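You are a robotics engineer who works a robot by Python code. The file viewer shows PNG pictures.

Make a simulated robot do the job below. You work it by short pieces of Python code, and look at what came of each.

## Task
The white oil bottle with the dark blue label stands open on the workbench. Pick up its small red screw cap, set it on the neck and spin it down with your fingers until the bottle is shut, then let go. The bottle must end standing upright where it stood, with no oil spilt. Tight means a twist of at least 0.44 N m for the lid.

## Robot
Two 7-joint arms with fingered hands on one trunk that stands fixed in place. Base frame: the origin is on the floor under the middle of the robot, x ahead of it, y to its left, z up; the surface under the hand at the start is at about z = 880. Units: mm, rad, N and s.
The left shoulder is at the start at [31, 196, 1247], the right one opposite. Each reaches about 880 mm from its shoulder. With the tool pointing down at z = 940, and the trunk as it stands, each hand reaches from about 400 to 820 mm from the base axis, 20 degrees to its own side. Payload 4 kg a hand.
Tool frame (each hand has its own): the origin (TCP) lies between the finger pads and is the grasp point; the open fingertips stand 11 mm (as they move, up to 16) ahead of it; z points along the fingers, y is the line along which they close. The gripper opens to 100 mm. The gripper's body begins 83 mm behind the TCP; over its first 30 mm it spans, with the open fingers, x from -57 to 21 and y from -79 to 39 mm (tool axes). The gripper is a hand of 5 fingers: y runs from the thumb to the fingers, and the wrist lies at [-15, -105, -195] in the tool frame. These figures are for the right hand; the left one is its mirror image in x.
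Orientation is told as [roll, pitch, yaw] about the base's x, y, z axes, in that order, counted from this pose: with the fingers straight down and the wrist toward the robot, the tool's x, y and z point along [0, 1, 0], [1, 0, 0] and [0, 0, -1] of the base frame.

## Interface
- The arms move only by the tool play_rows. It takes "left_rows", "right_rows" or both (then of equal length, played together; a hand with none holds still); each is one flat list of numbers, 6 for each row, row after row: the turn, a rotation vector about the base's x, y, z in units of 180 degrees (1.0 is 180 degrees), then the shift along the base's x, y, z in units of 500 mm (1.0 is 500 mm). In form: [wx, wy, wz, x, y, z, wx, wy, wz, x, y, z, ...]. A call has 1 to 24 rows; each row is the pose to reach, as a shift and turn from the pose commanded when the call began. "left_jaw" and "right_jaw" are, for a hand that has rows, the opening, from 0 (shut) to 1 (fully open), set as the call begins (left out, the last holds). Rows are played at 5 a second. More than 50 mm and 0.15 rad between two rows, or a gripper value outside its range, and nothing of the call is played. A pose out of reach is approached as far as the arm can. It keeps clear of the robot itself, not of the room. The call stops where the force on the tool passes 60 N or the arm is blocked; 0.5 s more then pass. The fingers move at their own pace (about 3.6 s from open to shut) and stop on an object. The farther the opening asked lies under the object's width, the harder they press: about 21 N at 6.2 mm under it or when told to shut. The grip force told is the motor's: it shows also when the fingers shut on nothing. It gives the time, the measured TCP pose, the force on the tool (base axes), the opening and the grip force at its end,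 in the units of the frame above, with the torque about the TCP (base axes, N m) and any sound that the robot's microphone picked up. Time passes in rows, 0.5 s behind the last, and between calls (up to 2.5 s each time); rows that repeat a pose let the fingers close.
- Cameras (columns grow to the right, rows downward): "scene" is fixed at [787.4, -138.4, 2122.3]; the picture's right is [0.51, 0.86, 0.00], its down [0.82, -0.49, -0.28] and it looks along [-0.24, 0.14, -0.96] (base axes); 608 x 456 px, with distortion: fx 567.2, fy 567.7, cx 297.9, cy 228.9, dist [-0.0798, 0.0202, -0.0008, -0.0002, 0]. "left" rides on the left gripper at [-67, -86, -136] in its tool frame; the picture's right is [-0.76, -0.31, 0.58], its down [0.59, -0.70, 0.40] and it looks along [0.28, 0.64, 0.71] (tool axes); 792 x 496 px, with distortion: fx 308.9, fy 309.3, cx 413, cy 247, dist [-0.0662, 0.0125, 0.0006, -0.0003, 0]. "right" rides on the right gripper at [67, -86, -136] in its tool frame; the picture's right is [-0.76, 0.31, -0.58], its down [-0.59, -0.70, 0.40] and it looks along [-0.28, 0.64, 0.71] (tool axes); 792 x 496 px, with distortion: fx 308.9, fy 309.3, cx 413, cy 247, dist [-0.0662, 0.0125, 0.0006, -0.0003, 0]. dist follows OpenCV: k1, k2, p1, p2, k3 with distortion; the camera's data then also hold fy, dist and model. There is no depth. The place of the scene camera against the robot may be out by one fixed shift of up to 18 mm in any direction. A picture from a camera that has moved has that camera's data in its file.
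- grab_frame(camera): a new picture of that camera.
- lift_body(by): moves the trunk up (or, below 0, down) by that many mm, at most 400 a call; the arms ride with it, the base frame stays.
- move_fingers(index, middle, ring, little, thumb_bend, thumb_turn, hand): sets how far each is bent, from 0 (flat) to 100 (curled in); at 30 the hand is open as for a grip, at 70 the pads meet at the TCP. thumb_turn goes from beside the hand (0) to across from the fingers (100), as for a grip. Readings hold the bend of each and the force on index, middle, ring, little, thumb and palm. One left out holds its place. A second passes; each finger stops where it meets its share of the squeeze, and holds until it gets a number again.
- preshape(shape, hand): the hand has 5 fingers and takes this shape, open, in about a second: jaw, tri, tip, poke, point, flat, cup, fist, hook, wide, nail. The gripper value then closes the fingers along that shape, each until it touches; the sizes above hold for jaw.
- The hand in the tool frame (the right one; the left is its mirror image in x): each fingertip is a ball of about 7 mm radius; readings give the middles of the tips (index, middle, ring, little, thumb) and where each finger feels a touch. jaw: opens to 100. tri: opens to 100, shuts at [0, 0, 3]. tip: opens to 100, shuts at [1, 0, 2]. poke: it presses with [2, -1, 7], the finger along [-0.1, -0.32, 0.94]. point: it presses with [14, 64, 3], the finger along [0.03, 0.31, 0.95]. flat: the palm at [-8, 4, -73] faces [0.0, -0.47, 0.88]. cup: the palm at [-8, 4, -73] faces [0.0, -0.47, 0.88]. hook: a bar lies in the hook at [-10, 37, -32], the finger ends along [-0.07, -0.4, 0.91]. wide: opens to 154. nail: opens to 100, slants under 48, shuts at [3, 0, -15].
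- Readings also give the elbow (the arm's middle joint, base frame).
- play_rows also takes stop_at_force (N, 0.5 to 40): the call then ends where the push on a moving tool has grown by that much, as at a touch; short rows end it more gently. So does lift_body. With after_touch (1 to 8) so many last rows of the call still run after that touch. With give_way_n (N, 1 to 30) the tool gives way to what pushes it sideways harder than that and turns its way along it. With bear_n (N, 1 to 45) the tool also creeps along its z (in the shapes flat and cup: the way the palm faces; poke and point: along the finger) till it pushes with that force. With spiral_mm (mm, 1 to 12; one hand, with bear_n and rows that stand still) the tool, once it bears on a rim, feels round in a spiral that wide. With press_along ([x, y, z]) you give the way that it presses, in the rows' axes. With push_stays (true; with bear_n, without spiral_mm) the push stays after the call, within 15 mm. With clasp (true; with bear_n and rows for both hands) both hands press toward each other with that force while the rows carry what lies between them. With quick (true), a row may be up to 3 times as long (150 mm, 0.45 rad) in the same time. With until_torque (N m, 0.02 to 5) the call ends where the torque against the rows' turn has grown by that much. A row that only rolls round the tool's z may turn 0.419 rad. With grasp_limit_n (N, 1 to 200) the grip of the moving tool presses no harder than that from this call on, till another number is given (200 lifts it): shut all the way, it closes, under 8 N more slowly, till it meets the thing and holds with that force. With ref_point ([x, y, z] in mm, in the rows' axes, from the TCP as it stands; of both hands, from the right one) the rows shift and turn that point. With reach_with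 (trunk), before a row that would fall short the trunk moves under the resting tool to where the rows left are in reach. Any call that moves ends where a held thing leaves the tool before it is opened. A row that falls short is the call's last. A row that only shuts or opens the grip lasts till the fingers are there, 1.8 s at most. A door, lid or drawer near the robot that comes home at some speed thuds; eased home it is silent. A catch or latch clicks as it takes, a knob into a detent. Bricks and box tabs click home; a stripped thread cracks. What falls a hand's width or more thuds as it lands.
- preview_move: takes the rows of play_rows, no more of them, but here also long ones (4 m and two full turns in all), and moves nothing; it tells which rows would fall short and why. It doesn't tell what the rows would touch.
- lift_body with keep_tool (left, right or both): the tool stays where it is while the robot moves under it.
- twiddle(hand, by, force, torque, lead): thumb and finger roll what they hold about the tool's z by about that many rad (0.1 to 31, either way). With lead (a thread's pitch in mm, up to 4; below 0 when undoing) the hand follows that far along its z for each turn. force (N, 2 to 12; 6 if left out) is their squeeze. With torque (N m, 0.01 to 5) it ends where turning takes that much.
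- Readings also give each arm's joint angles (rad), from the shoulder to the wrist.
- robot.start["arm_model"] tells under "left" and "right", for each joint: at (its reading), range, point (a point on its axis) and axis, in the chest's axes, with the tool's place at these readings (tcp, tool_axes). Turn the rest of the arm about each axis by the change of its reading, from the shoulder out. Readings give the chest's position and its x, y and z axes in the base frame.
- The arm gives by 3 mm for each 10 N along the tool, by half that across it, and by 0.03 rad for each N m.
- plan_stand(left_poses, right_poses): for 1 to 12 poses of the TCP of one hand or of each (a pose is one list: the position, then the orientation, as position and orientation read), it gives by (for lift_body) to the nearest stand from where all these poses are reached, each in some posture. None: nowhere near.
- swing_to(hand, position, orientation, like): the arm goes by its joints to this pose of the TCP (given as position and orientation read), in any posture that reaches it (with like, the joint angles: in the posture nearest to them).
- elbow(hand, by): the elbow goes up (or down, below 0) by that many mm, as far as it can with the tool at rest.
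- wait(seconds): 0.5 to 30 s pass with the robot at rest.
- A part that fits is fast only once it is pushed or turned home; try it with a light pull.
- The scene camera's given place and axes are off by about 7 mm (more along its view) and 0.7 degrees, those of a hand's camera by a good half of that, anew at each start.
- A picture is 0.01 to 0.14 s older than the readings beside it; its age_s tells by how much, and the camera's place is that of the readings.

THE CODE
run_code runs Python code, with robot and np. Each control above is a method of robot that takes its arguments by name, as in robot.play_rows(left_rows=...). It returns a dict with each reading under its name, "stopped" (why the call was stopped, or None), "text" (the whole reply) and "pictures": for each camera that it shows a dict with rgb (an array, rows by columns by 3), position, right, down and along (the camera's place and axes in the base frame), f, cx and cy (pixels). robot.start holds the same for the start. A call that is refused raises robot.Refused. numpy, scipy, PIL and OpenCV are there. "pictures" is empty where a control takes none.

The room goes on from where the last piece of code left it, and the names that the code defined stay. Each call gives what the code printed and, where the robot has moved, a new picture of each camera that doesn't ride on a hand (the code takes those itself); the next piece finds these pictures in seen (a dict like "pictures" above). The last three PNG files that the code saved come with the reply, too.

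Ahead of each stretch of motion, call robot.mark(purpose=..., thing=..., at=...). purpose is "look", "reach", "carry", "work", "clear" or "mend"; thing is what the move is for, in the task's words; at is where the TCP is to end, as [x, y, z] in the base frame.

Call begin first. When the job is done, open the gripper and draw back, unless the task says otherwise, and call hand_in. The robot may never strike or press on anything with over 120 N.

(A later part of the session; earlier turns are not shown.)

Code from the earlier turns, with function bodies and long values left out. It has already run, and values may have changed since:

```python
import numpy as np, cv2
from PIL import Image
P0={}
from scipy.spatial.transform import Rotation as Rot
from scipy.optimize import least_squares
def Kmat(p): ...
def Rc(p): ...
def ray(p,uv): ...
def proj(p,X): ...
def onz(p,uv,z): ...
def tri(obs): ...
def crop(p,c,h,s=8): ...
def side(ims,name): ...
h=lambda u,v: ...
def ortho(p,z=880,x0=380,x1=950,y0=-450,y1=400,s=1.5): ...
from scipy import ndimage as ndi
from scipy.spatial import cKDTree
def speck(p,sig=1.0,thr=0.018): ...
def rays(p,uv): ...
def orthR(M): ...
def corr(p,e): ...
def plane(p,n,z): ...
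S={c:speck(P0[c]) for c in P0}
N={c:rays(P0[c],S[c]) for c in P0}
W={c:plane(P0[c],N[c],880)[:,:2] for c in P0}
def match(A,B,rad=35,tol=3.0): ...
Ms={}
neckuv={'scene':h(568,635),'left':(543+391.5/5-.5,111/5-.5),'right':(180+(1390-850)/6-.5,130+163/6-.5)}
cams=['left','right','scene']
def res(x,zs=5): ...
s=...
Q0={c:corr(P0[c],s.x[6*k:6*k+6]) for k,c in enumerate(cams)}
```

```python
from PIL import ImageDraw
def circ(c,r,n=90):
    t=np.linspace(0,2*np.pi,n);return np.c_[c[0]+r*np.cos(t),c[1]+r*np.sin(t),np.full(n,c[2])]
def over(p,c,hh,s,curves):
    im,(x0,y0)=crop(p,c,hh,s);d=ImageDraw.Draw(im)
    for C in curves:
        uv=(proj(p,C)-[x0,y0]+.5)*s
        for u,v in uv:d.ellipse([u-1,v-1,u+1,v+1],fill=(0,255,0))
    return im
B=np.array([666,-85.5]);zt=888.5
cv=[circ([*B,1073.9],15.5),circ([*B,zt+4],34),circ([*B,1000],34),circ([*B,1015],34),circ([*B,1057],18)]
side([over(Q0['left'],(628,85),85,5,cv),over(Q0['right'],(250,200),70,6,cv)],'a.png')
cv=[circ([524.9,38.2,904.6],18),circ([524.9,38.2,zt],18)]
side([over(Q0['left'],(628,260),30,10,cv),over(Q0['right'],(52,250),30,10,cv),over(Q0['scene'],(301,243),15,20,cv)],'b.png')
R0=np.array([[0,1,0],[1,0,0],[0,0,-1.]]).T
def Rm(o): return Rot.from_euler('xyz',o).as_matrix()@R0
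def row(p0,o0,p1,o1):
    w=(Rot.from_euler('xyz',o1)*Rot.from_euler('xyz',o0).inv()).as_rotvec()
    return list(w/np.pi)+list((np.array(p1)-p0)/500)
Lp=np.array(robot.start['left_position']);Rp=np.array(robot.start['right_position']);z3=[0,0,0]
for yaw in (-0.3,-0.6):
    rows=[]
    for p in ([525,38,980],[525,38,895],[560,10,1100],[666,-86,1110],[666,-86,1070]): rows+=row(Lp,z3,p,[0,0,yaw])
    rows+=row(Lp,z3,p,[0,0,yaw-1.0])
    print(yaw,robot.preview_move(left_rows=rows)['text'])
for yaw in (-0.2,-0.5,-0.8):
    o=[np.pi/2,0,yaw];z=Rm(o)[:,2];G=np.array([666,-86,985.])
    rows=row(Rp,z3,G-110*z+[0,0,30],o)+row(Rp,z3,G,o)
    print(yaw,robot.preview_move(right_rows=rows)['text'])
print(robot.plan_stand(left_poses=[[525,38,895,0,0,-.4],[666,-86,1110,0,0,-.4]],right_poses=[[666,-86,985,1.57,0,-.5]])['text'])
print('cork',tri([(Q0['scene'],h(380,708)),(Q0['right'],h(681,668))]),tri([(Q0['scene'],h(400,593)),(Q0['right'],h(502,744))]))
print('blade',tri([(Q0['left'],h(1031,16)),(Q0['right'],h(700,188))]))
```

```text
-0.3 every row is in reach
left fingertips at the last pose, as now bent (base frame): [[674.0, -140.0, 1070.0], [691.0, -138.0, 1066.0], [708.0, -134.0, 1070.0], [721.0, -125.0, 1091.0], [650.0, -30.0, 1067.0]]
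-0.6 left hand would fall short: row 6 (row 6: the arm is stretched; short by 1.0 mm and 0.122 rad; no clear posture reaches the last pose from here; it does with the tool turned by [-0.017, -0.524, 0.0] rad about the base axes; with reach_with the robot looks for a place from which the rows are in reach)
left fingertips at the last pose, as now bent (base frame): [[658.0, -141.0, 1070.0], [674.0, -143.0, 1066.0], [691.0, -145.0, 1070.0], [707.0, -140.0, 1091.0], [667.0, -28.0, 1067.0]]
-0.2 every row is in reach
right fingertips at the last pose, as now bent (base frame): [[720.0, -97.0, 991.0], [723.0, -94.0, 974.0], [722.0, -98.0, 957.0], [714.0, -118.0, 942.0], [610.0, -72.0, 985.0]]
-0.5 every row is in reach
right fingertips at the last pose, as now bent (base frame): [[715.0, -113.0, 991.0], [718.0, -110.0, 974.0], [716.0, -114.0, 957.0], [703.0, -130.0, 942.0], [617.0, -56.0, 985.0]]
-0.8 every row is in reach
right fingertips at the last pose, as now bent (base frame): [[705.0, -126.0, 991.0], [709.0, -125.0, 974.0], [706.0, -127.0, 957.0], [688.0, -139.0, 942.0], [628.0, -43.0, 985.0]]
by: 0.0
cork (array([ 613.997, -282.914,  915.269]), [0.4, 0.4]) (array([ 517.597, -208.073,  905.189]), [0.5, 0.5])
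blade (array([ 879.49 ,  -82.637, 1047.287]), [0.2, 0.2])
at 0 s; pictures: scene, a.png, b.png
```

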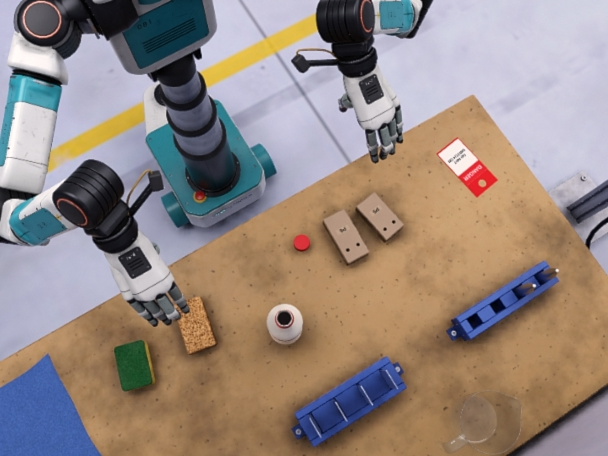

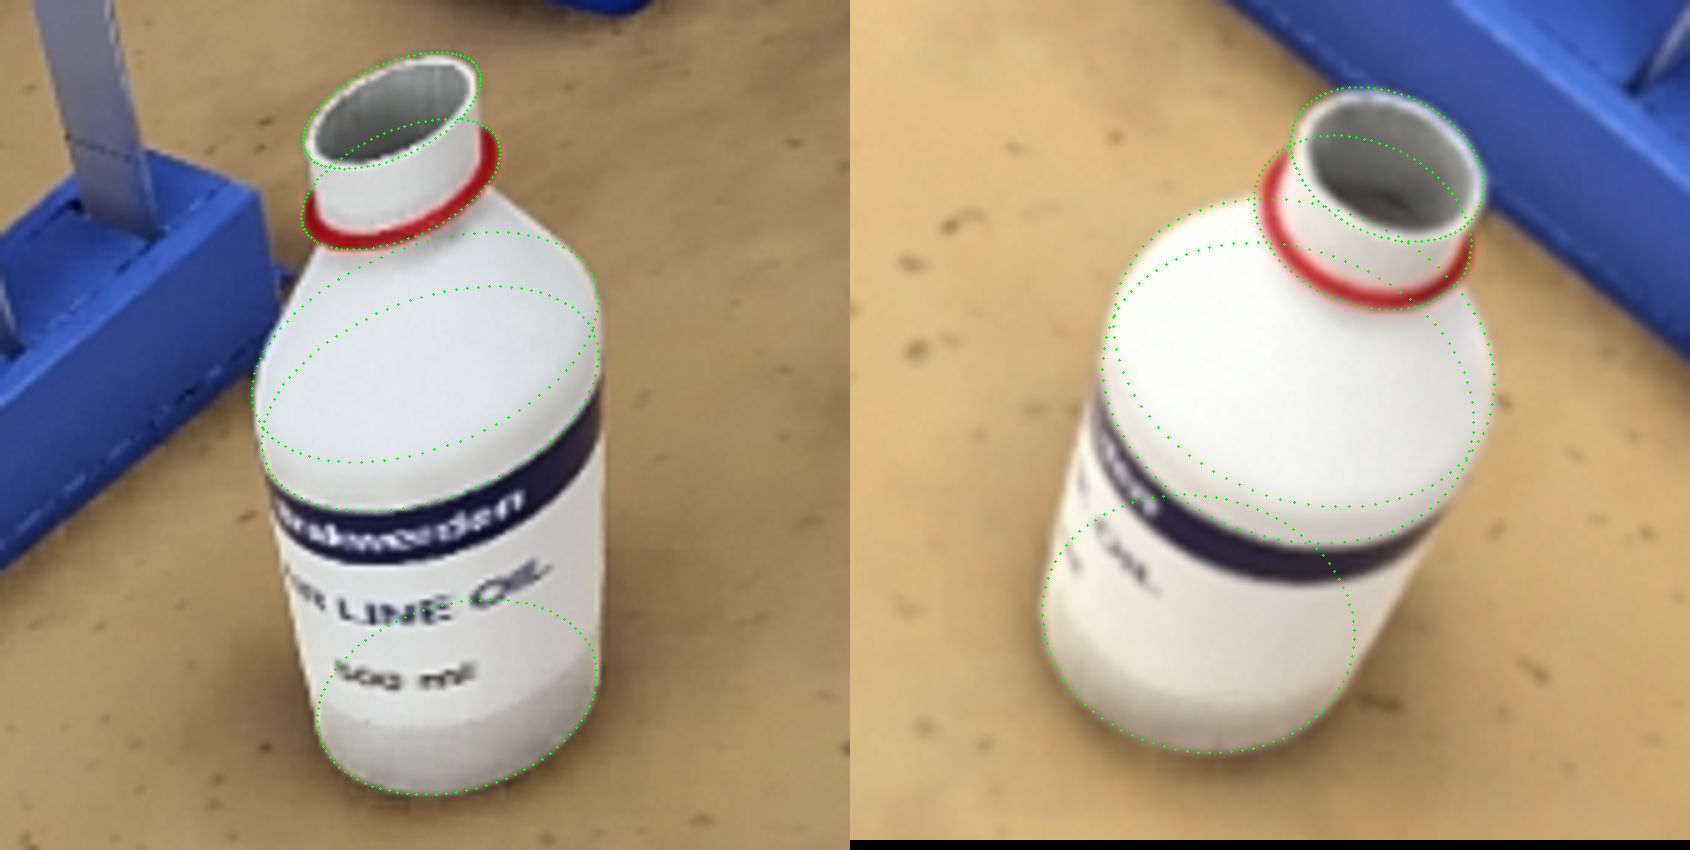

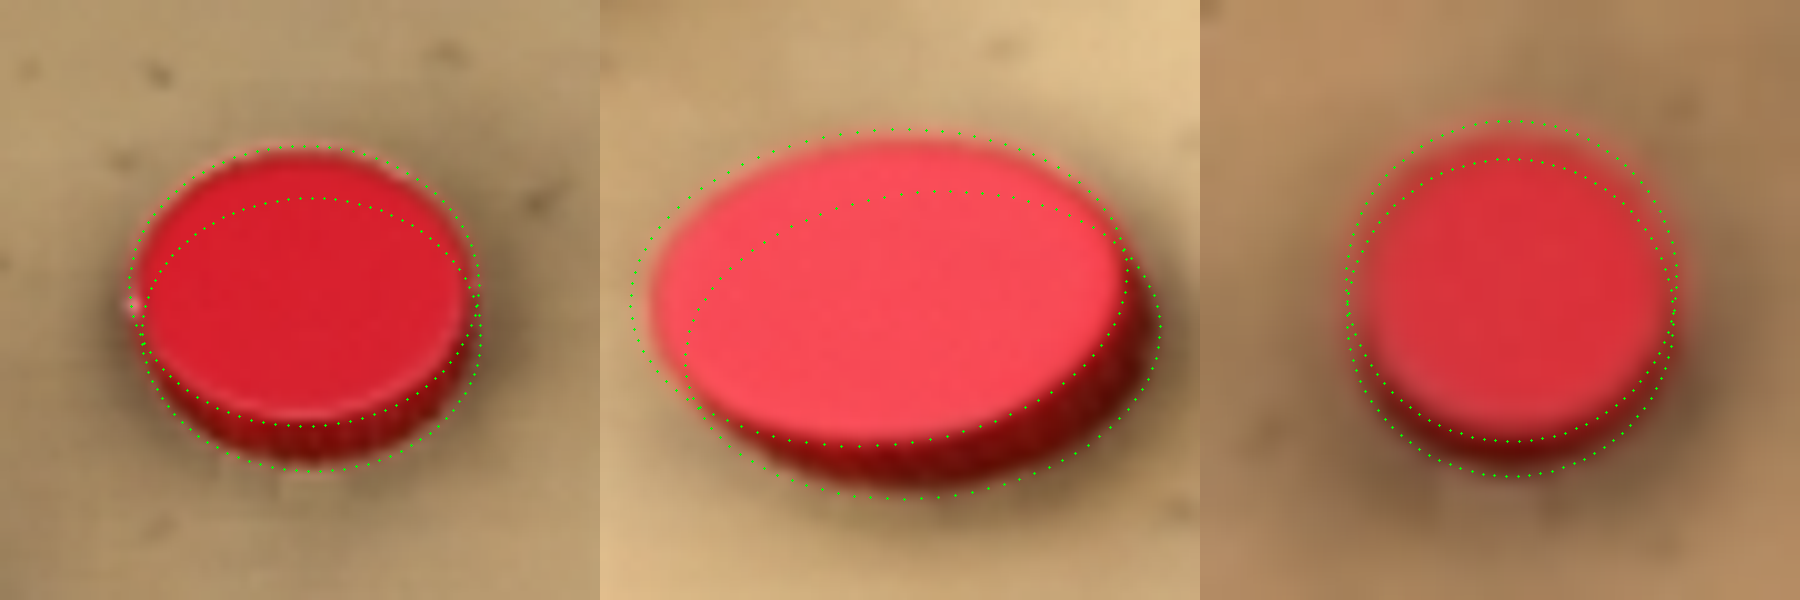

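```python
from scipy.spatial.transform import Slerp
cmd={'left':[Lp.copy(),np.zeros(3)],'right':[Rp.copy(),np.zeros(3)]}
def ease(n):
    t=np.arange(1,n+1)/n;return t*t*(3-2*t)
def path(hand,p1,o1,n,via=None,ss=None):
    p0,o0=cmd[hand];p1=np.array(p1,float)
    w=(Rot.from_euler('xyz',o1)*Rot.from_euler('xyz',o0).inv()).as_rotvec();rows=[]
    for s_ in (ease(n) if ss is None else ss):
        pts=[p0]+[np.array(v,float) for v in (via or [])]+[p1]
        while len(pts)>1: pts=[a+(b-a)*s_ for a,b in zip(pts,pts[1:])]
        rows+=list(w*s_/np.pi)+list((pts[0]-p0)/500)
    return [float(v) for v in rows]
def setcmd(hand,p,o): cmd[hand]=[np.array(p,float),np.array(o,float)]
LOG=[]
def snap(cs=('left','right'),save=True):
    out={}
    for c in cs:
        r=robot.grab_frame(camera=c);p=r['pictures'][c];out[c]=p
        if save:
            im=Image.fromarray(p["rgb"]);im.resize((im.width*2,im.height*2),Image.LANCZOS).save(f"{c}.png")
    return out
oL=[0,0,-0.25];oR=[1.42,0,-0.5]
G=np.array([666,-85.5,995.]);zR=Rm(oR)[:,2]
pR=G-95*zR;pL=[525,38,965]
lr=path('left',pL,oL,16,via=[[525,38,1090]]);rr=path('right',pR,oR,16,via=[pR-60*zR+[0,0,20]])
pv=robot.preview_move(left_rows=lr,right_rows=rr)['text'];print(pv)
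if 'every row is in reach' in pv:
    robot.mark(purpose='reach',thing='red screw cap',at=[525,38,897])
    r=robot.preshape(shape='tip',hand='left')
    r1=robot.play_rows(left_rows=lr,right_rows=rr,left_jaw=0.58,right_jaw=1.0)
    setcmd('left',pL,oL);setcmd('right',pR,oR)
    print(r1['text'],pR)
    P1=snap()
    for c in P1: print(c,{k:v for k,v in P1[c].items() if k in('position','right','down','along','age_s')})
```

```text
every row is in reach
left fingertips at the last pose, as now bent (base frame): [[576.0, 19.0, 965.0], [582.0, 35.0, 961.0], [587.0, 51.0, 965.0], [586.0, 67.0, 986.0], [468.0, 53.0, 962.0]]
right fingertips at the last pose, as now bent (base frame): [[670.0, -194.0, 1015.0], [672.0, -194.0, 998.0], [669.0, -199.0, 981.0], [655.0, -218.0, 970.0], [572.0, -138.0, 1009.0]]
clock: 4.8
left_position: [525.2, 37.8, 965.5]
left_orientation: [0.001, -0.004, -0.251]
left_wrist_force: [0.3, 0.8, 0.5]
left_moment: [-0.01, 0.03, 0.02]
left_finger_gap: 58.0
left_finger_force: 0.1
left_shape: tip
left_bend: [46.0, 91.0, 94.0, 96.0, 48.0, 100.0]
left_finger forces: [0.0, 0.0, 0.1, 0.0, 0.1, 0.1]
left_fingertips: [[-0.6, 35.7, 4.4], [8.6, -11.7, -32.0], [22.8, -16.9, -40.4], [33.9, -15.2, -49.2], [-0.3, -37.1, 2.4]]
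left_joint angles: [1.047, 0.581, -1.152, 1.955, 0.632, -1.429, 0.946]
left_elbow: [291.9, 361.3, 1098.1]
right_position: [622.8, -167.4, 1007.8]
right_orientation: [1.426, 0.001, -0.499]
right_wrist_force: [-0.3, -0.4, -0.8]
right_moment: [0.0, -0.03, 0.04]
right_finger_gap: 100.0
right_finger_force: 0.2
right_shape: jaw
right_bend: [30.0, 30.0, 30.0, 30.0, 30.0, 98.0]
right_finger forces: [0.0, 0.0, 0.1, 0.0, 0.0, 0.0]
right_fingertips: [[6.1, 54.8, 0.1], [-11.9, 57.6, 4.1], [-27.4, 57.0, -1.1], [-43.0, 52.9, -21.1], [0.1, -57.9, 2.7]]
right_joint angles: [0.258, 0.429, -0.127, 1.745, 0.955, -0.49, 1.021]
right_elbow: [130.8, -335.8, 949.5]
left joints allow a turn about the tool's z of: [3.665, -2.094]
right joints allow a turn about the tool's z of: [2.793, -0.175]
trunk travel left (down, up): [-445.0, 302.0]
chest position: [13.7, -0.9, 1247.6]
chest axes: [[0.9993, -0.0001, -0.0386], [0.0001, 1.0, 0.0], [0.0386, 0.0, 0.9993]] [ 620.971 -167.924 1009.271]
left {'position': array([ 423.5,   -6. , 1100.3]), 'right': array([-0.482, -0.658, -0.579]), 'down': array([-0.533,  0.744, -0.402]), 'along': array([ 0.695,  0.115, -0.71 ]), 'age_s': 0.041}
right {'position': array([ 485.8, -235.5, 1094.9]), 'right': array([-0.057, -0.745, -0.664]), 'down': array([-0.468,  0.608, -0.641]), 'along': array([ 0.882,  0.275, -0.384]), 'age_s': 0.048}
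at 5 s; pictures: scene, left.png, right.png
```

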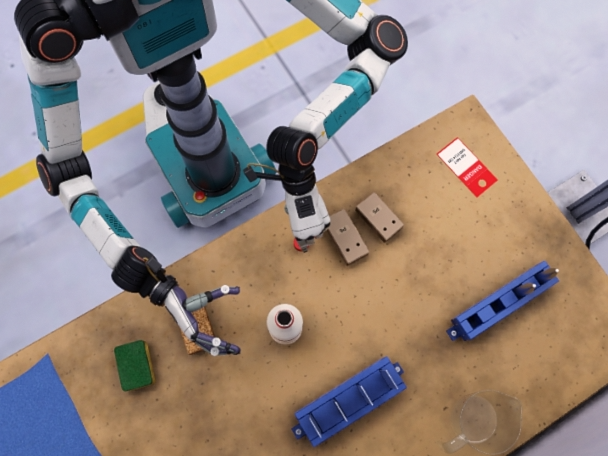

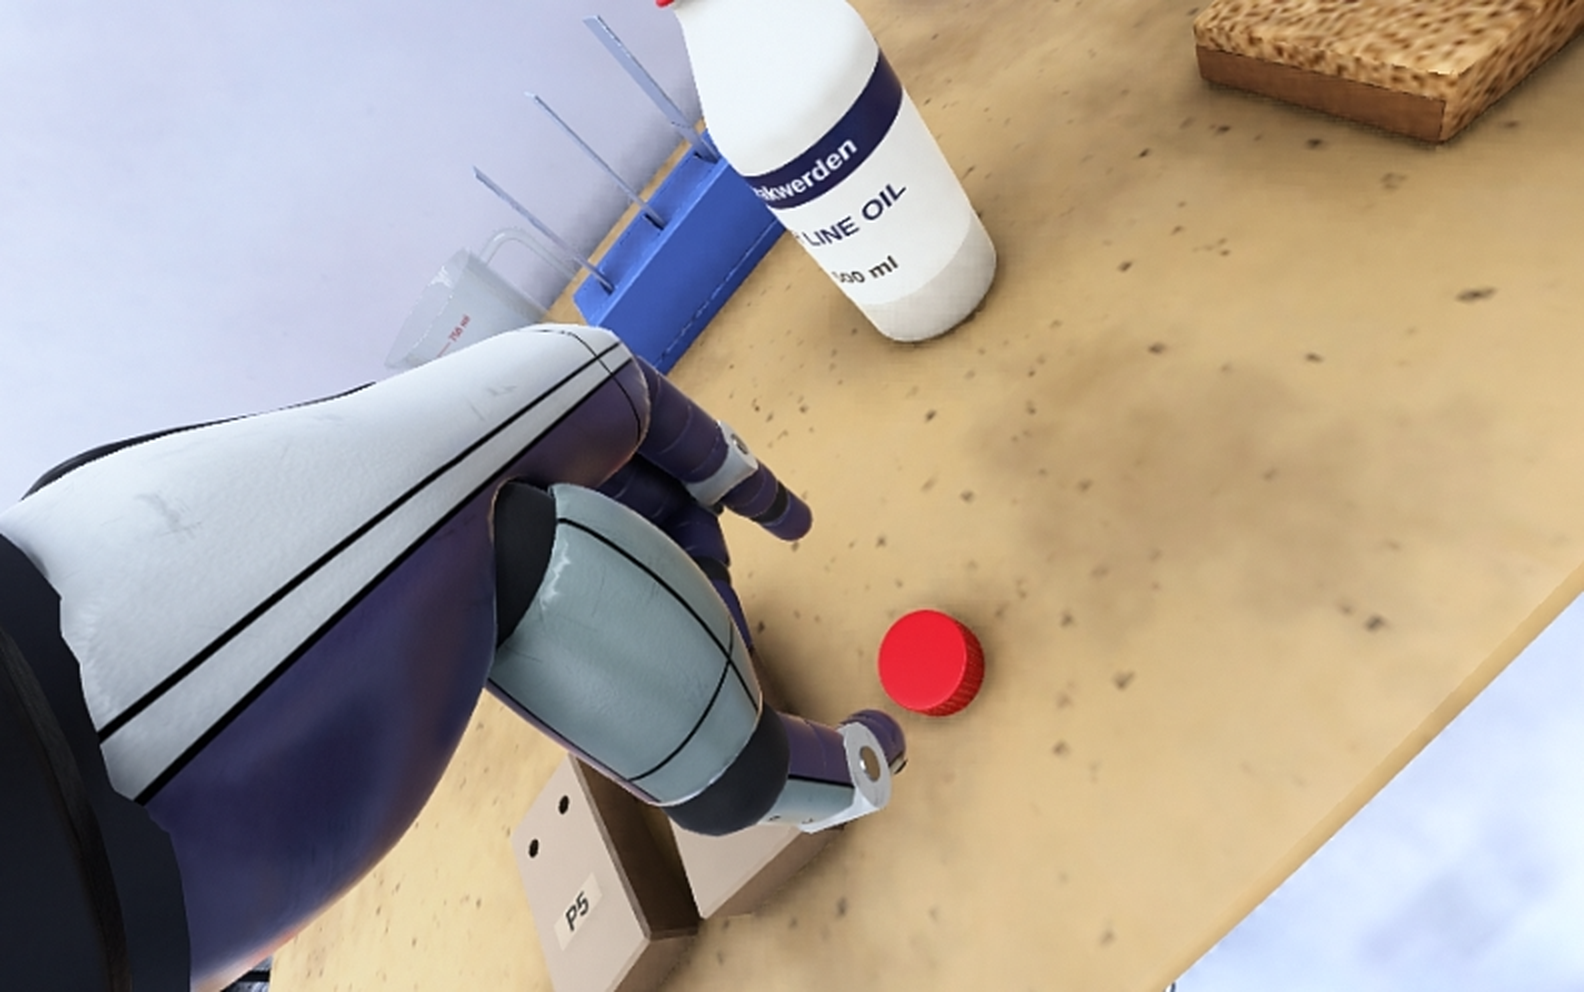

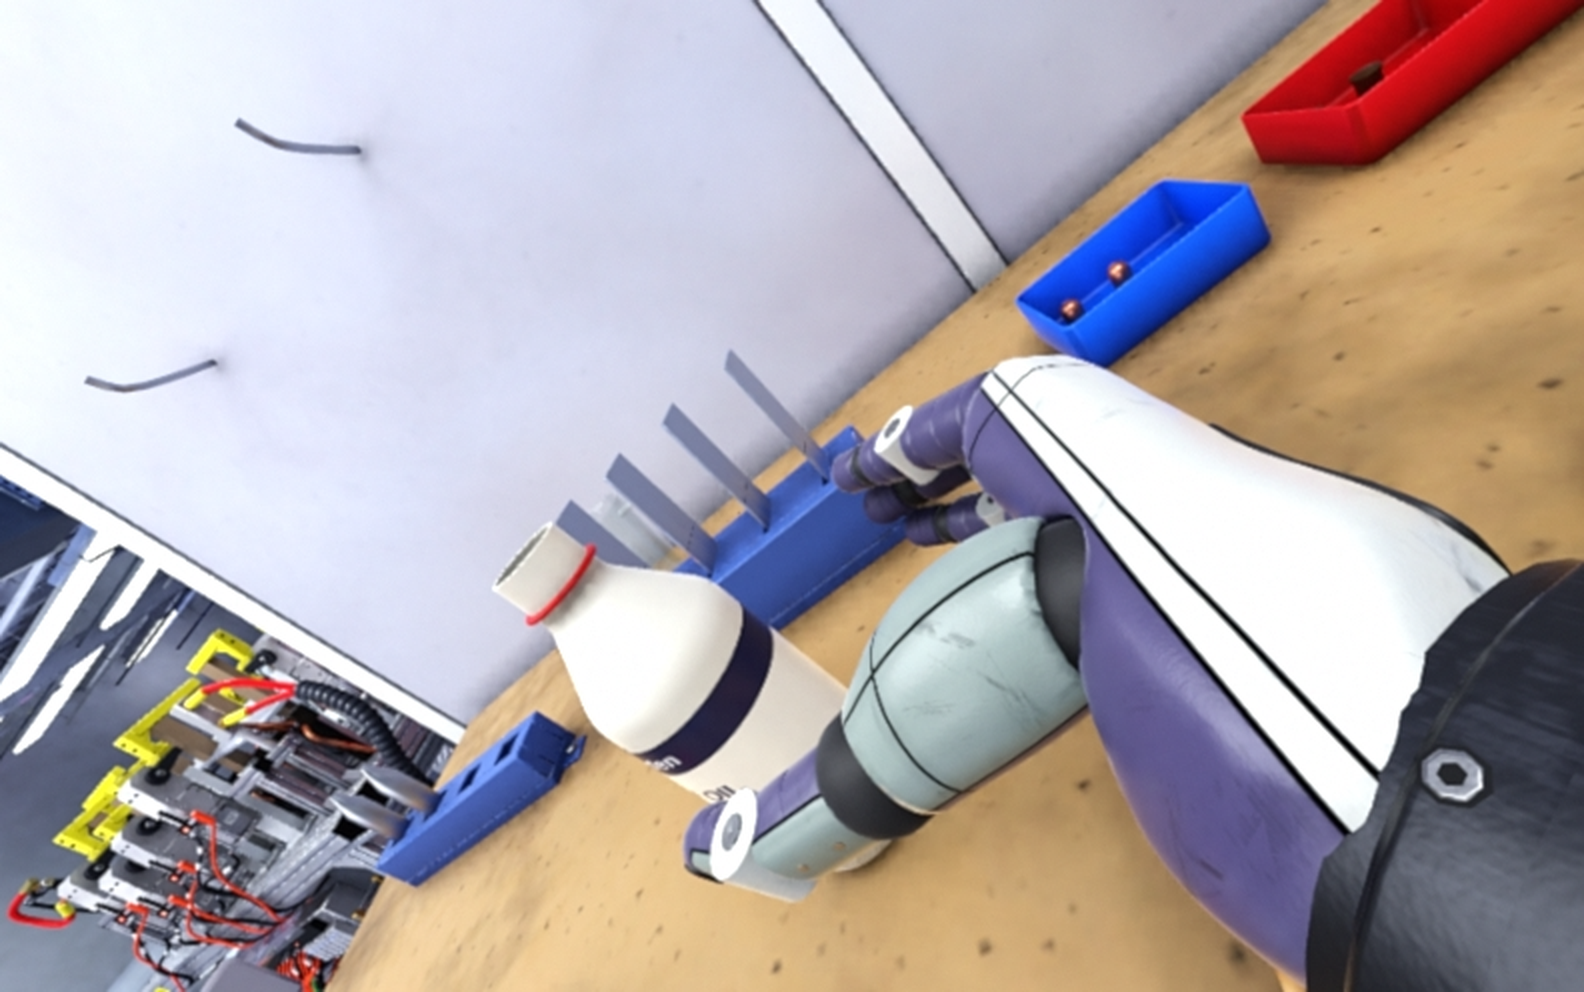

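```python
V=[('left',P0['left']),('right',P0['right']),('scene',P0['scene']),('left',P1['left']),('right',P1['right'])]
NS=[N['left'],N['right'],N['scene'],rays(P1['left'],speck(P1['left'],1.5)),rays(P1['right'],speck(P1['right'],1.3))]
E={c:s.x[6*k:6*k+6] for k,c in enumerate(cams)}
def mk(zt,Q):
    Wv=[plane(q,n,zt)[:,:2] for q,n in zip(Q,NS)];MM={}
    for a in range(len(Q)):
        for b in range(a+1,len(Q)):
            try:
                i,j,dd,e=match(Wv[a],Wv[b],rad=12,tol=2.5)
                print(a,b,len(i),dd,round(e,2))
                if len(i)>=18: MM[a,b]=(i,j)
            except Exception as ex: print(a,b,'none')
    return MM
MM=mk(888.5,[corr(p,E[c]) for c,p in V])
PT={'neck':{0:neckuv['left'],1:neckuv['right'],2:neckuv['scene'],4:h(523,555.5)},
    'cap':{2:(286+(1515-1200)/20-.5,228+280/20-.5),0:(598+30.2-.5,230+28.3-.5),1:(22+28.8-.5,220+28.7-.5),3:h(923.5,660)}}
def unpack(x):
    n=len(V);E={c:x[6*k:6*k+6] for k,c in enumerate(cams)};z=x[18];D=x[19:19+6*n].reshape(n,6);X=x[19+6*n:].reshape(-1,3)
    return E,z,D,X,[corr(p,E[c]+D[k]) for k,(c,p) in enumerate(V)]
def res2(x):
    E,z,D,X,Q=unpack(x);r=[]
    for (a,b),(i,j) in MM.items(): r+=list(((plane(Q[a],NS[a][i],z)-plane(Q[b],NS[b][j],z))[:,:2]/0.8).ravel())
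    for k,ob in enumerate(PT.values()):
        for v,uv in ob.items(): r+=list((proj(Q[v],X[k])[0]-uv)/0.5)
    sg=np.r_[[2.5,2.5,3.5],[.0045]*3,[2.5,2.5,3.5],[.0045]*3,[9,9,14],[.008]*3]
    r+=list(x[:18]/sg);r.append((z-880)/6);r+=list((D/np.r_[[.5]*3,[.002]*3]).ravel())
    return np.array(r)
s2=least_squares(res2,np.r_[s.x[:19],np.zeros(30),666,-86,1074,525,38,904],loss='soft_l1',x_scale='jac',f_scale=2)
E,zt,D,X,Q=unpack(s2.x);print(E,zt,D,X,sep='\n')
sd=np.sqrt(np.diag(np.linalg.inv(s2.jac.T@s2.jac)));print(sd[18],sd[-6:],sd[:12])
def ball(p,c,r):
    d=c-p['position'];d/=np.linalg.norm(d);a=np.cross(d,[0,0,1.]);a/=np.linalg.norm(a);b=np.cross(d,a);t=np.linspace(0,6.283,50)
    return c+r*(np.outer(np.cos(t),a)+np.outer(np.sin(t),b))
def tips(r,hand): return np.array(r[hand+'_position'])+np.array(r[hand+'_fingertips'])@Rm(r[hand+'_orientation']).T
tl=tips(r1,'left');tr=tips(r1,'right')
B=X[0][:2];nz=X[0][2]
cvb=[circ([*B,nz],15),circ([*B,zt+4],34),circ([*B,nz-74],34),circ([*B,nz-17],17.5)]
over(Q[3],(440,310),80,6,[circ(X[1],17.3),circ([*X[1][:2],zt],17.3),ball(Q[3],tl[0],7),ball(Q[3],tl[4],8)]).save('a.png')
over(Q[4],(360,330),130,4,cvb+[ball(Q[4],t,7) for t in tr]).save('b.png')
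over(Q[3],(420,90),90,5,cvb).save('c.png')
```

```text
0 1 142 [0.62  0.473] 0.37
0 2 166 [-0.479 -0.843] 0.55
0 3 79 [-4.212 -0.579] 0.28
0 4 31 [-2.358 -7.113] 0.45
1 2 162 [ 0.012 -0.29 ] 0.5
1 3 66 [-2.642 -0.168] 0.26
1 4 46 [-2.333 -6.967] 0.57
2 3 28 [-4.985  3.85 ] 0.89
2 4 35 [-2.125 -7.401] 0.52
3 4 10 [ 2.034 -6.421] 0.21
{'left': array([ 3.968,  2.687,  5.871, -0.001, -0.004, -0.002]), 'right': array([ 1.581, -2.3  , -1.032,  0.005, -0.005,  0.008]), 'scene': array([ 5.769,  2.16 , 12.079,  0.006, -0.005, -0.   ])}
880.8864818675108
[[ 0.203  0.199  0.999  0.001 -0.001  0.001]
 [ 0.066  0.074 -0.201 -0.    -0.     0.001]
 [ 0.017  0.007  0.014  0.    -0.    -0.   ]
 [-0.074 -0.101 -0.78  -0.001  0.    -0.001]
 [-0.005 -0.16   0.179  0.001 -0.001  0.   ]]
[[ 670.84   -86.13  1068.403]
 [ 527.232   39.49   895.959]]
1.3535813573927609 [2.282 0.853 1.003 2.098 0.804 1.58 ] [0.769 1.329 1.774 0.002 0.002 0.002 1.061 1.001 1.829 0.001 0.002 0.002]
at 5 s; pictures: a.png, b.png, c.png
```

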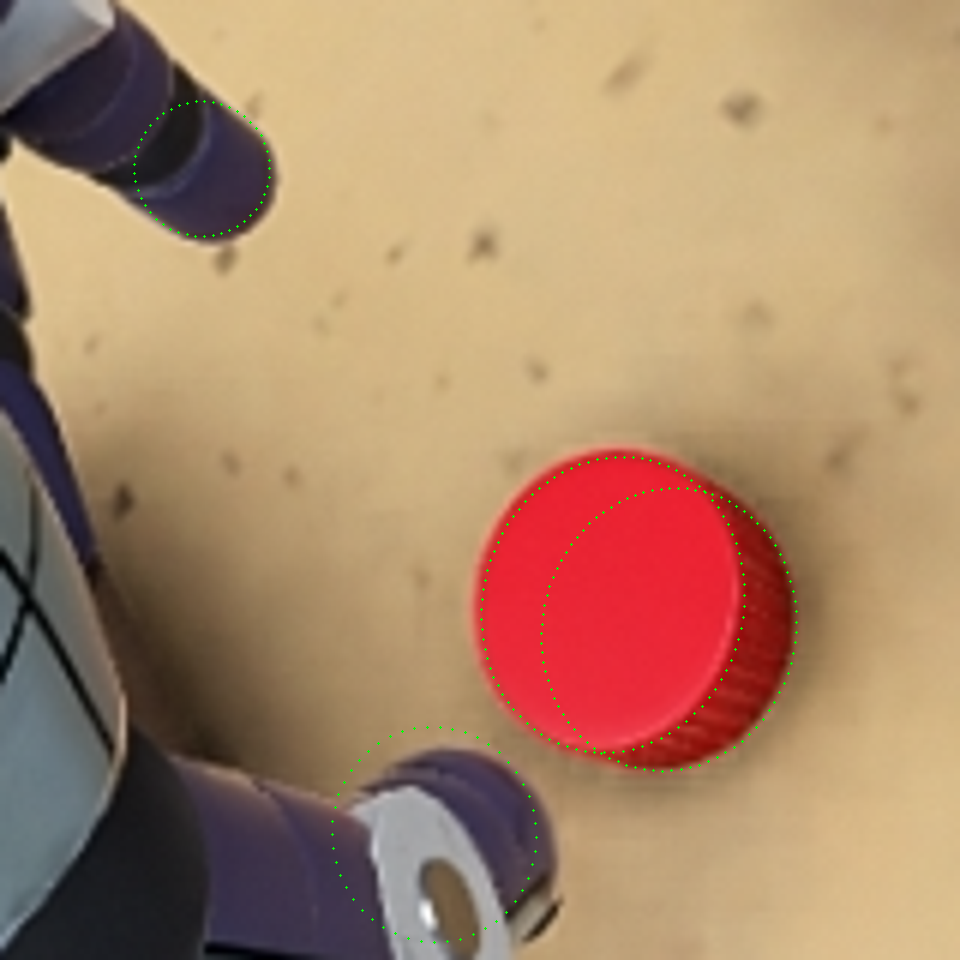

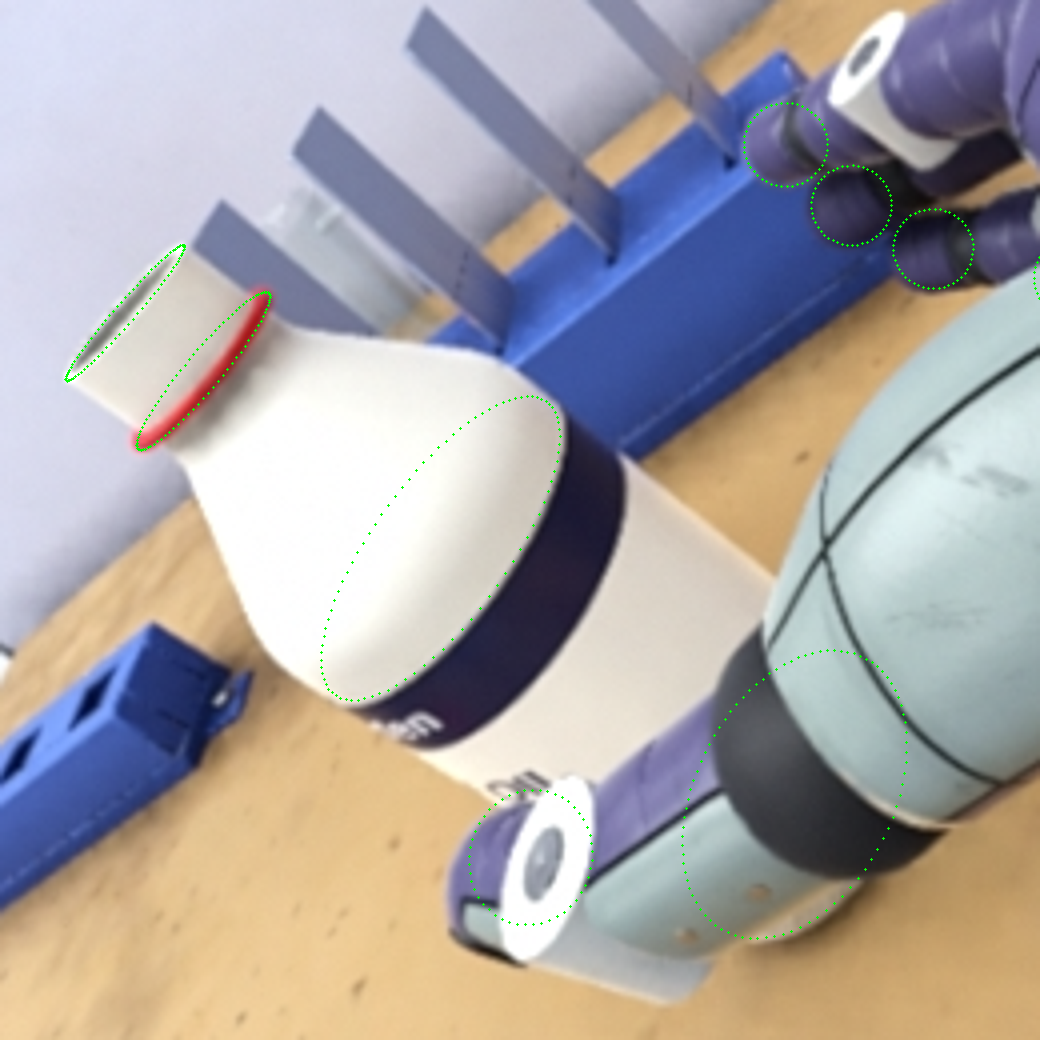

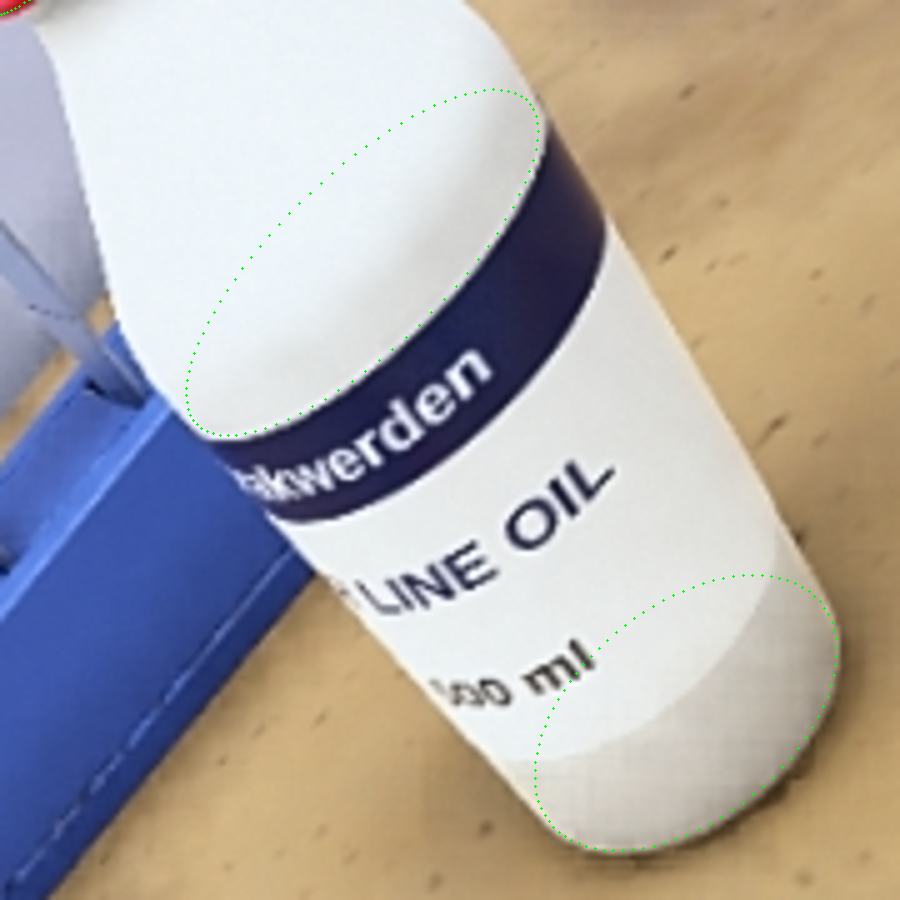

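```python
def sync(r,hand): cmd[hand][0]=np.array(r[hand+'_position'],float)
sync(r1,'left');sync(r1,'right')
pL=[527.2,39.5,893.0];G=np.array([670.8,-86.1,990.])+4*zR
lr=path('left',pL,oL,9,via=[[527.2,39.5,925]]);rr=path('right',G,oR,9)
robot.mark(purpose='reach',thing='red screw cap, and the oil bottle to steady it',at=pL)
r2=robot.play_rows(left_rows=lr,right_rows=rr,left_jaw=0.5,right_jaw=1.0)
setcmd('left',pL,oL);setcmd('right',G,oR)
print(r2['text'],G)
P2=snap(save=False);q={c:corr(P2[c],E[c]) for c in P2}
tl=tips(r2,'left');tr=tips(r2,'right');print(tl,tr)
cvb=[circ([*B,nz],15),circ([*B,zt+4],35),circ([*B,nz-74],35),circ([*B,nz-17],17.5)]
over(q['left'],(420,320),90,5,[circ(X[1],17.6),circ([*X[1][:2],zt],17.6),ball(q['left'],tl[0],7),ball(q['left'],tl[4],8)]).save('a.png')
over(q['right'],(370,300),170,3,cvb+[ball(q['right'],t,7) for t in tr]).save('b.png')
```

```text
clock: 7.5
left_position: [526.6, 40.8, 893.5]
left_orientation: [0.001, -0.004, -0.251]
left_wrist_force: [0.2, -0.5, 0.5]
left_moment: [-0.02, 0.0, -0.03]
left_finger_gap: 53.4
left_finger_force: 0.0
left_shape: tip
left_bend: [49.0, 91.0, 94.0, 96.0, 50.0, 100.0]
left_finger forces: [0.0, 0.1, 0.0, 0.0, 0.0, 0.1]
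left_fingertips: [[0.8, 32.1, 3.8], [8.6, -11.7, -32.0], [23.5, -15.6, -40.4], [32.6, -16.4, -48.0], [-0.8, -33.0, 3.2]]
left_joint angles: [0.93, 0.578, -1.199, 1.873, 0.51, -1.293, 0.946]
left_elbow: [270.8, 363.0, 1065.6]
right_position: [670.6, -83.0, 990.0]
right_orientation: [1.424, 0.001, -0.499]
right_wrist_force: [0.8, 0.0, 0.2]
right_moment: [-0.02, 0.01, -0.02]
right_finger_gap: 100.0
right_finger_force: 0.0
right_shape: jaw
right_bend: [30.0, 30.0, 30.0, 30.0, 30.0, 98.0]
right_finger forces: [0.0, 0.1, 0.0, 0.0, 0.0, 0.0]
right_fingertips: [[6.1, 54.8, 0.1], [-11.9, 57.6, 4.1], [-27.4, 57.0, -1.1], [-43.0, 52.9, -21.1], [0.1, -57.9, 2.7]]
right_joint angles: [0.398, 0.209, -0.211, 1.553, 0.763, -0.457, 1.016]
right_elbow: [175.7, -259.6, 943.8]
left joints allow a turn about the tool's z of: [3.491, -1.047]
right joints allow a turn about the tool's z of: [2.793, -1.745]
trunk travel left (down, up): [-445.0, 302.0]
chest position: [13.8, -0.9, 1247.6]
chest axes: [[0.9993, -0.0001, -0.0386], [0.0001, 1.0, 0.0], [0.0386, 0.0, 0.9993]] [672.696 -82.63  989.399]
[[557.908  33.602 889.829]
 [517.271  52.037 925.462]
 [517.159  67.439 933.861]
 [518.613  76.453 941.467]
 [494.449  48.221 890.167]] [[ 719.197 -108.357  995.965]
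 [ 722.273 -108.525  977.571]
 [ 718.187 -114.739  962.999]
 [ 704.016 -132.147  950.496]
 [ 621.045  -52.934  989.762]]
at 8 s; pictures: scene, a.png, b.png
```

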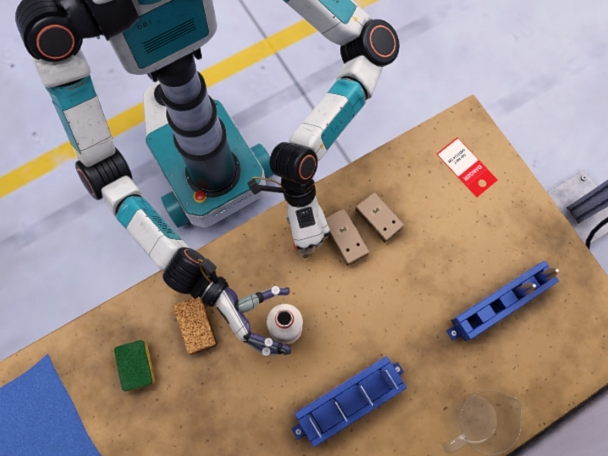

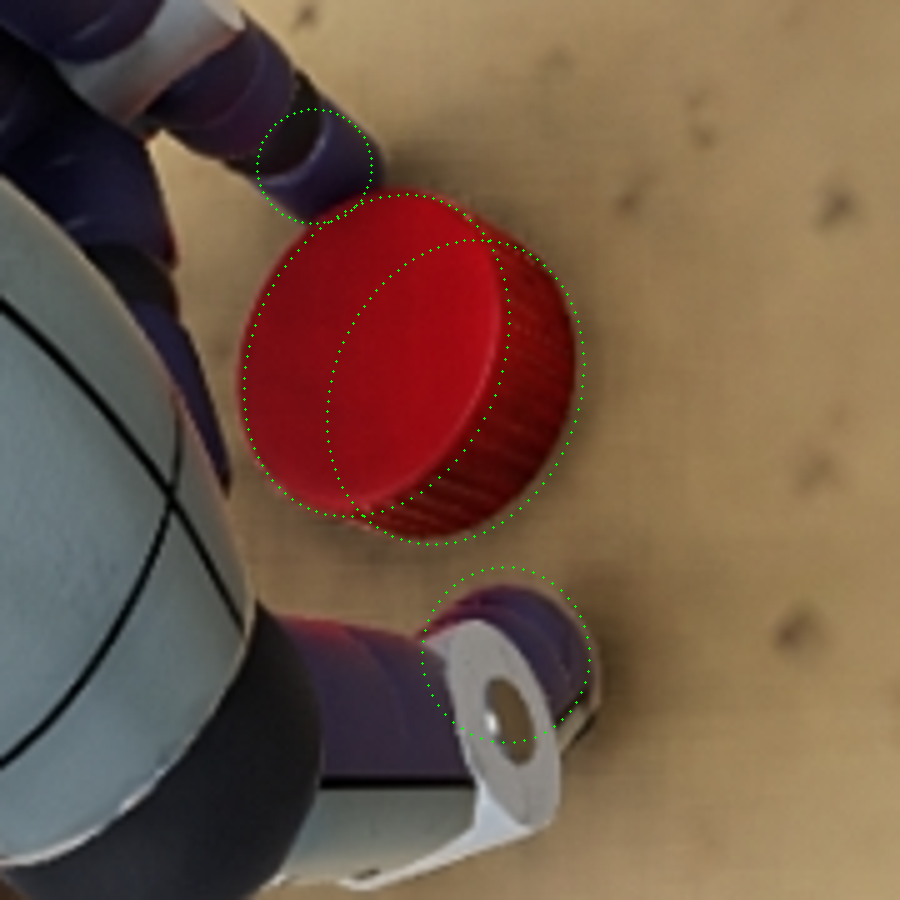

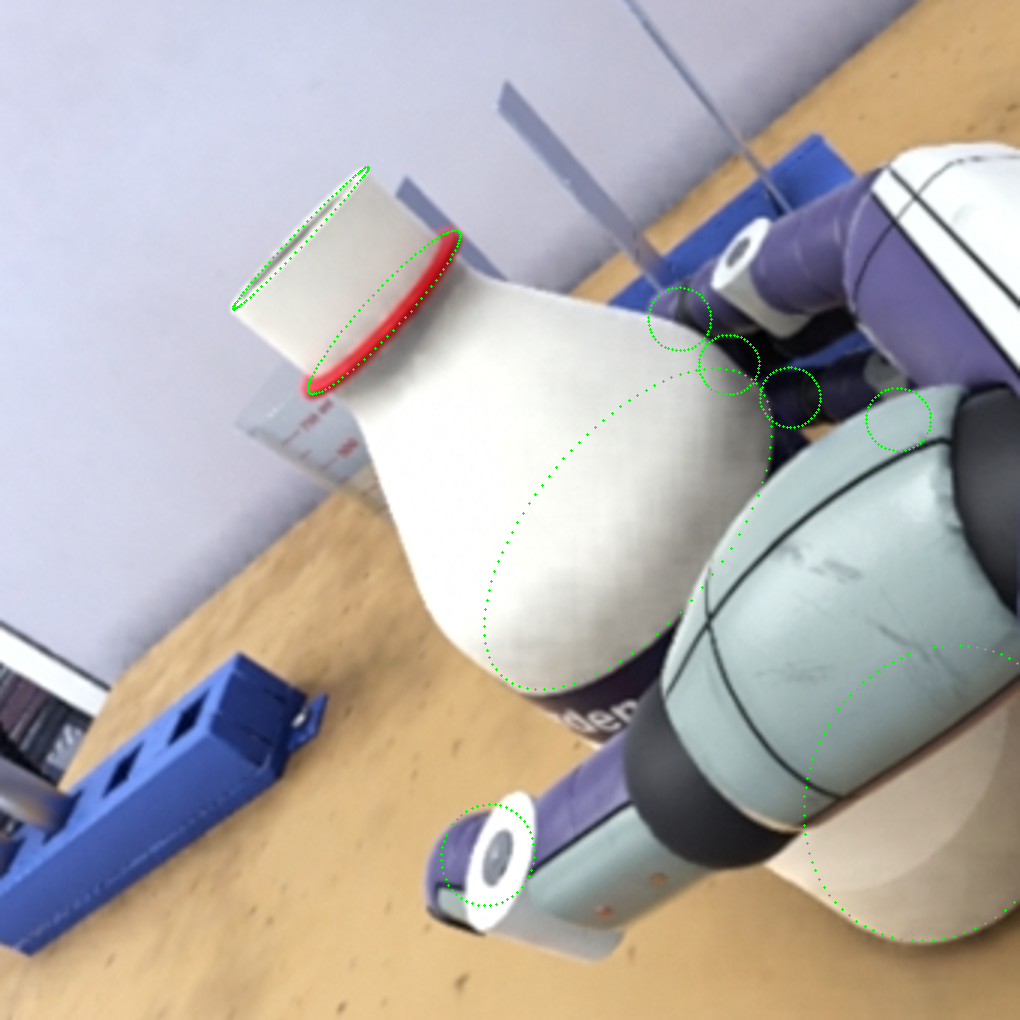

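```python
robot.mark(purpose='reach',thing='red screw cap, and the oil bottle to steady it',at=pL)
r3=robot.play_rows(left_rows=[0.]*6*5,right_rows=[0,0,0,1/500,0,0]*5,left_jaw=0.0,right_jaw=0.0)
cmd['right'][0]+=[1,0,0]
print(r3['text'])
P3=snap(save=False);q={c:corr(P3[c],E[c]) for c in P3}
tl=tips(r3,'left');tr=tips(r3,'right');print(tl,tr)
over(q['left'],(420,320),90,5,[circ(X[1],17.6),circ([*X[1][:2],zt],17.6),ball(q['left'],tl[0],7),ball(q['left'],tl[4],8)]).save('a.png')
over(q['right'],(370,300),170,3,cvb+[ball(q['right'],t,7) for t in tr]).save('b.png')
```

```text
clock: 9.0
left_position: [526.7, 40.9, 893.4]
left_orientation: [0.001, -0.004, -0.251]
left_wrist_force: [0.2, 0.1, -0.6]
left_mean force: [-0.04, -0.25, 0.29]
left_moment: [0.05, -0.03, 0.01]
left_finger_gap: 46.9
left_finger_force: 0.1
left_shape: tip
left_bend: [47.0, 91.0, 94.0, 96.0, 56.0, 100.0]
left_finger forces: [0.0, 0.0, 0.0, 0.0, 0.0, 0.1]
left_fingertips: [[-0.1, 32.8, 4.7], [8.6, -11.7, -32.0], [23.5, -15.6, -40.4], [32.6, -16.4, -48.0], [-1.0, -23.4, 2.7]]
left_joint angles: [0.93, 0.578, -1.199, 1.873, 0.51, -1.293, 0.946]
left_elbow: [270.8, 363.0, 1065.6]
right_position: [671.9, -83.6, 990.7]
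right_orientation: [1.424, -0.001, -0.499]
right_wrist_force: [1.2, -0.8, 0.3]
right_mean force: [0.35, -0.13, -0.04]
right_moment: [-0.04, -0.01, -0.03]
right_finger_gap: 74.5
right_finger_force: 0.1
right_shape: jaw
right_bend: [39.0, 42.0, 43.0, 42.0, 41.0, 99.0]
right_finger forces: [0.0, 0.1, 0.8, 0.1, 0.0, 0.0]
right_fingertips: [[6.0, 46.4, 3.3], [-11.2, 42.8, 3.7], [-26.9, 41.1, 1.3], [-43.2, 42.6, -15.0], [-0.2, -42.4, 2.0]]
right_touch: [-, -, [-27.2, 34.7, 1.6], -, -]
right_joint angles: [0.401, 0.211, -0.213, 1.546, 0.77, -0.454, 1.012]
right_elbow: [176.7, -262.1, 942.9]
left joints allow a turn about the tool's z of: [3.491, -1.047]
right joints allow a turn about the tool's z of: [2.618, -1.745]
trunk travel left (down, up): [-445.0, 302.0]
chest position: [13.9, -0.9, 1247.6]
chest axes: [[0.9993, -0.0001, -0.0387], [0.0001, 1.0, 0.0], [0.0387, 0.0, 0.9993]]
[[558.466  32.656 888.831]
 [517.371  52.137 925.362]
 [517.259  67.539 933.761]
 [518.713  76.553 941.367]
 [503.796  45.743 890.605]] [[ 714.619 -102.165  996.199]
 [ 710.459 -102.312  979.122]
 [ 706.744 -105.607  963.94 ]
 [ 699.216 -122.583  950.201]
 [ 635.603  -61.598  990.167]]
at 9 s; pictures: scene, a.png, b.png
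```

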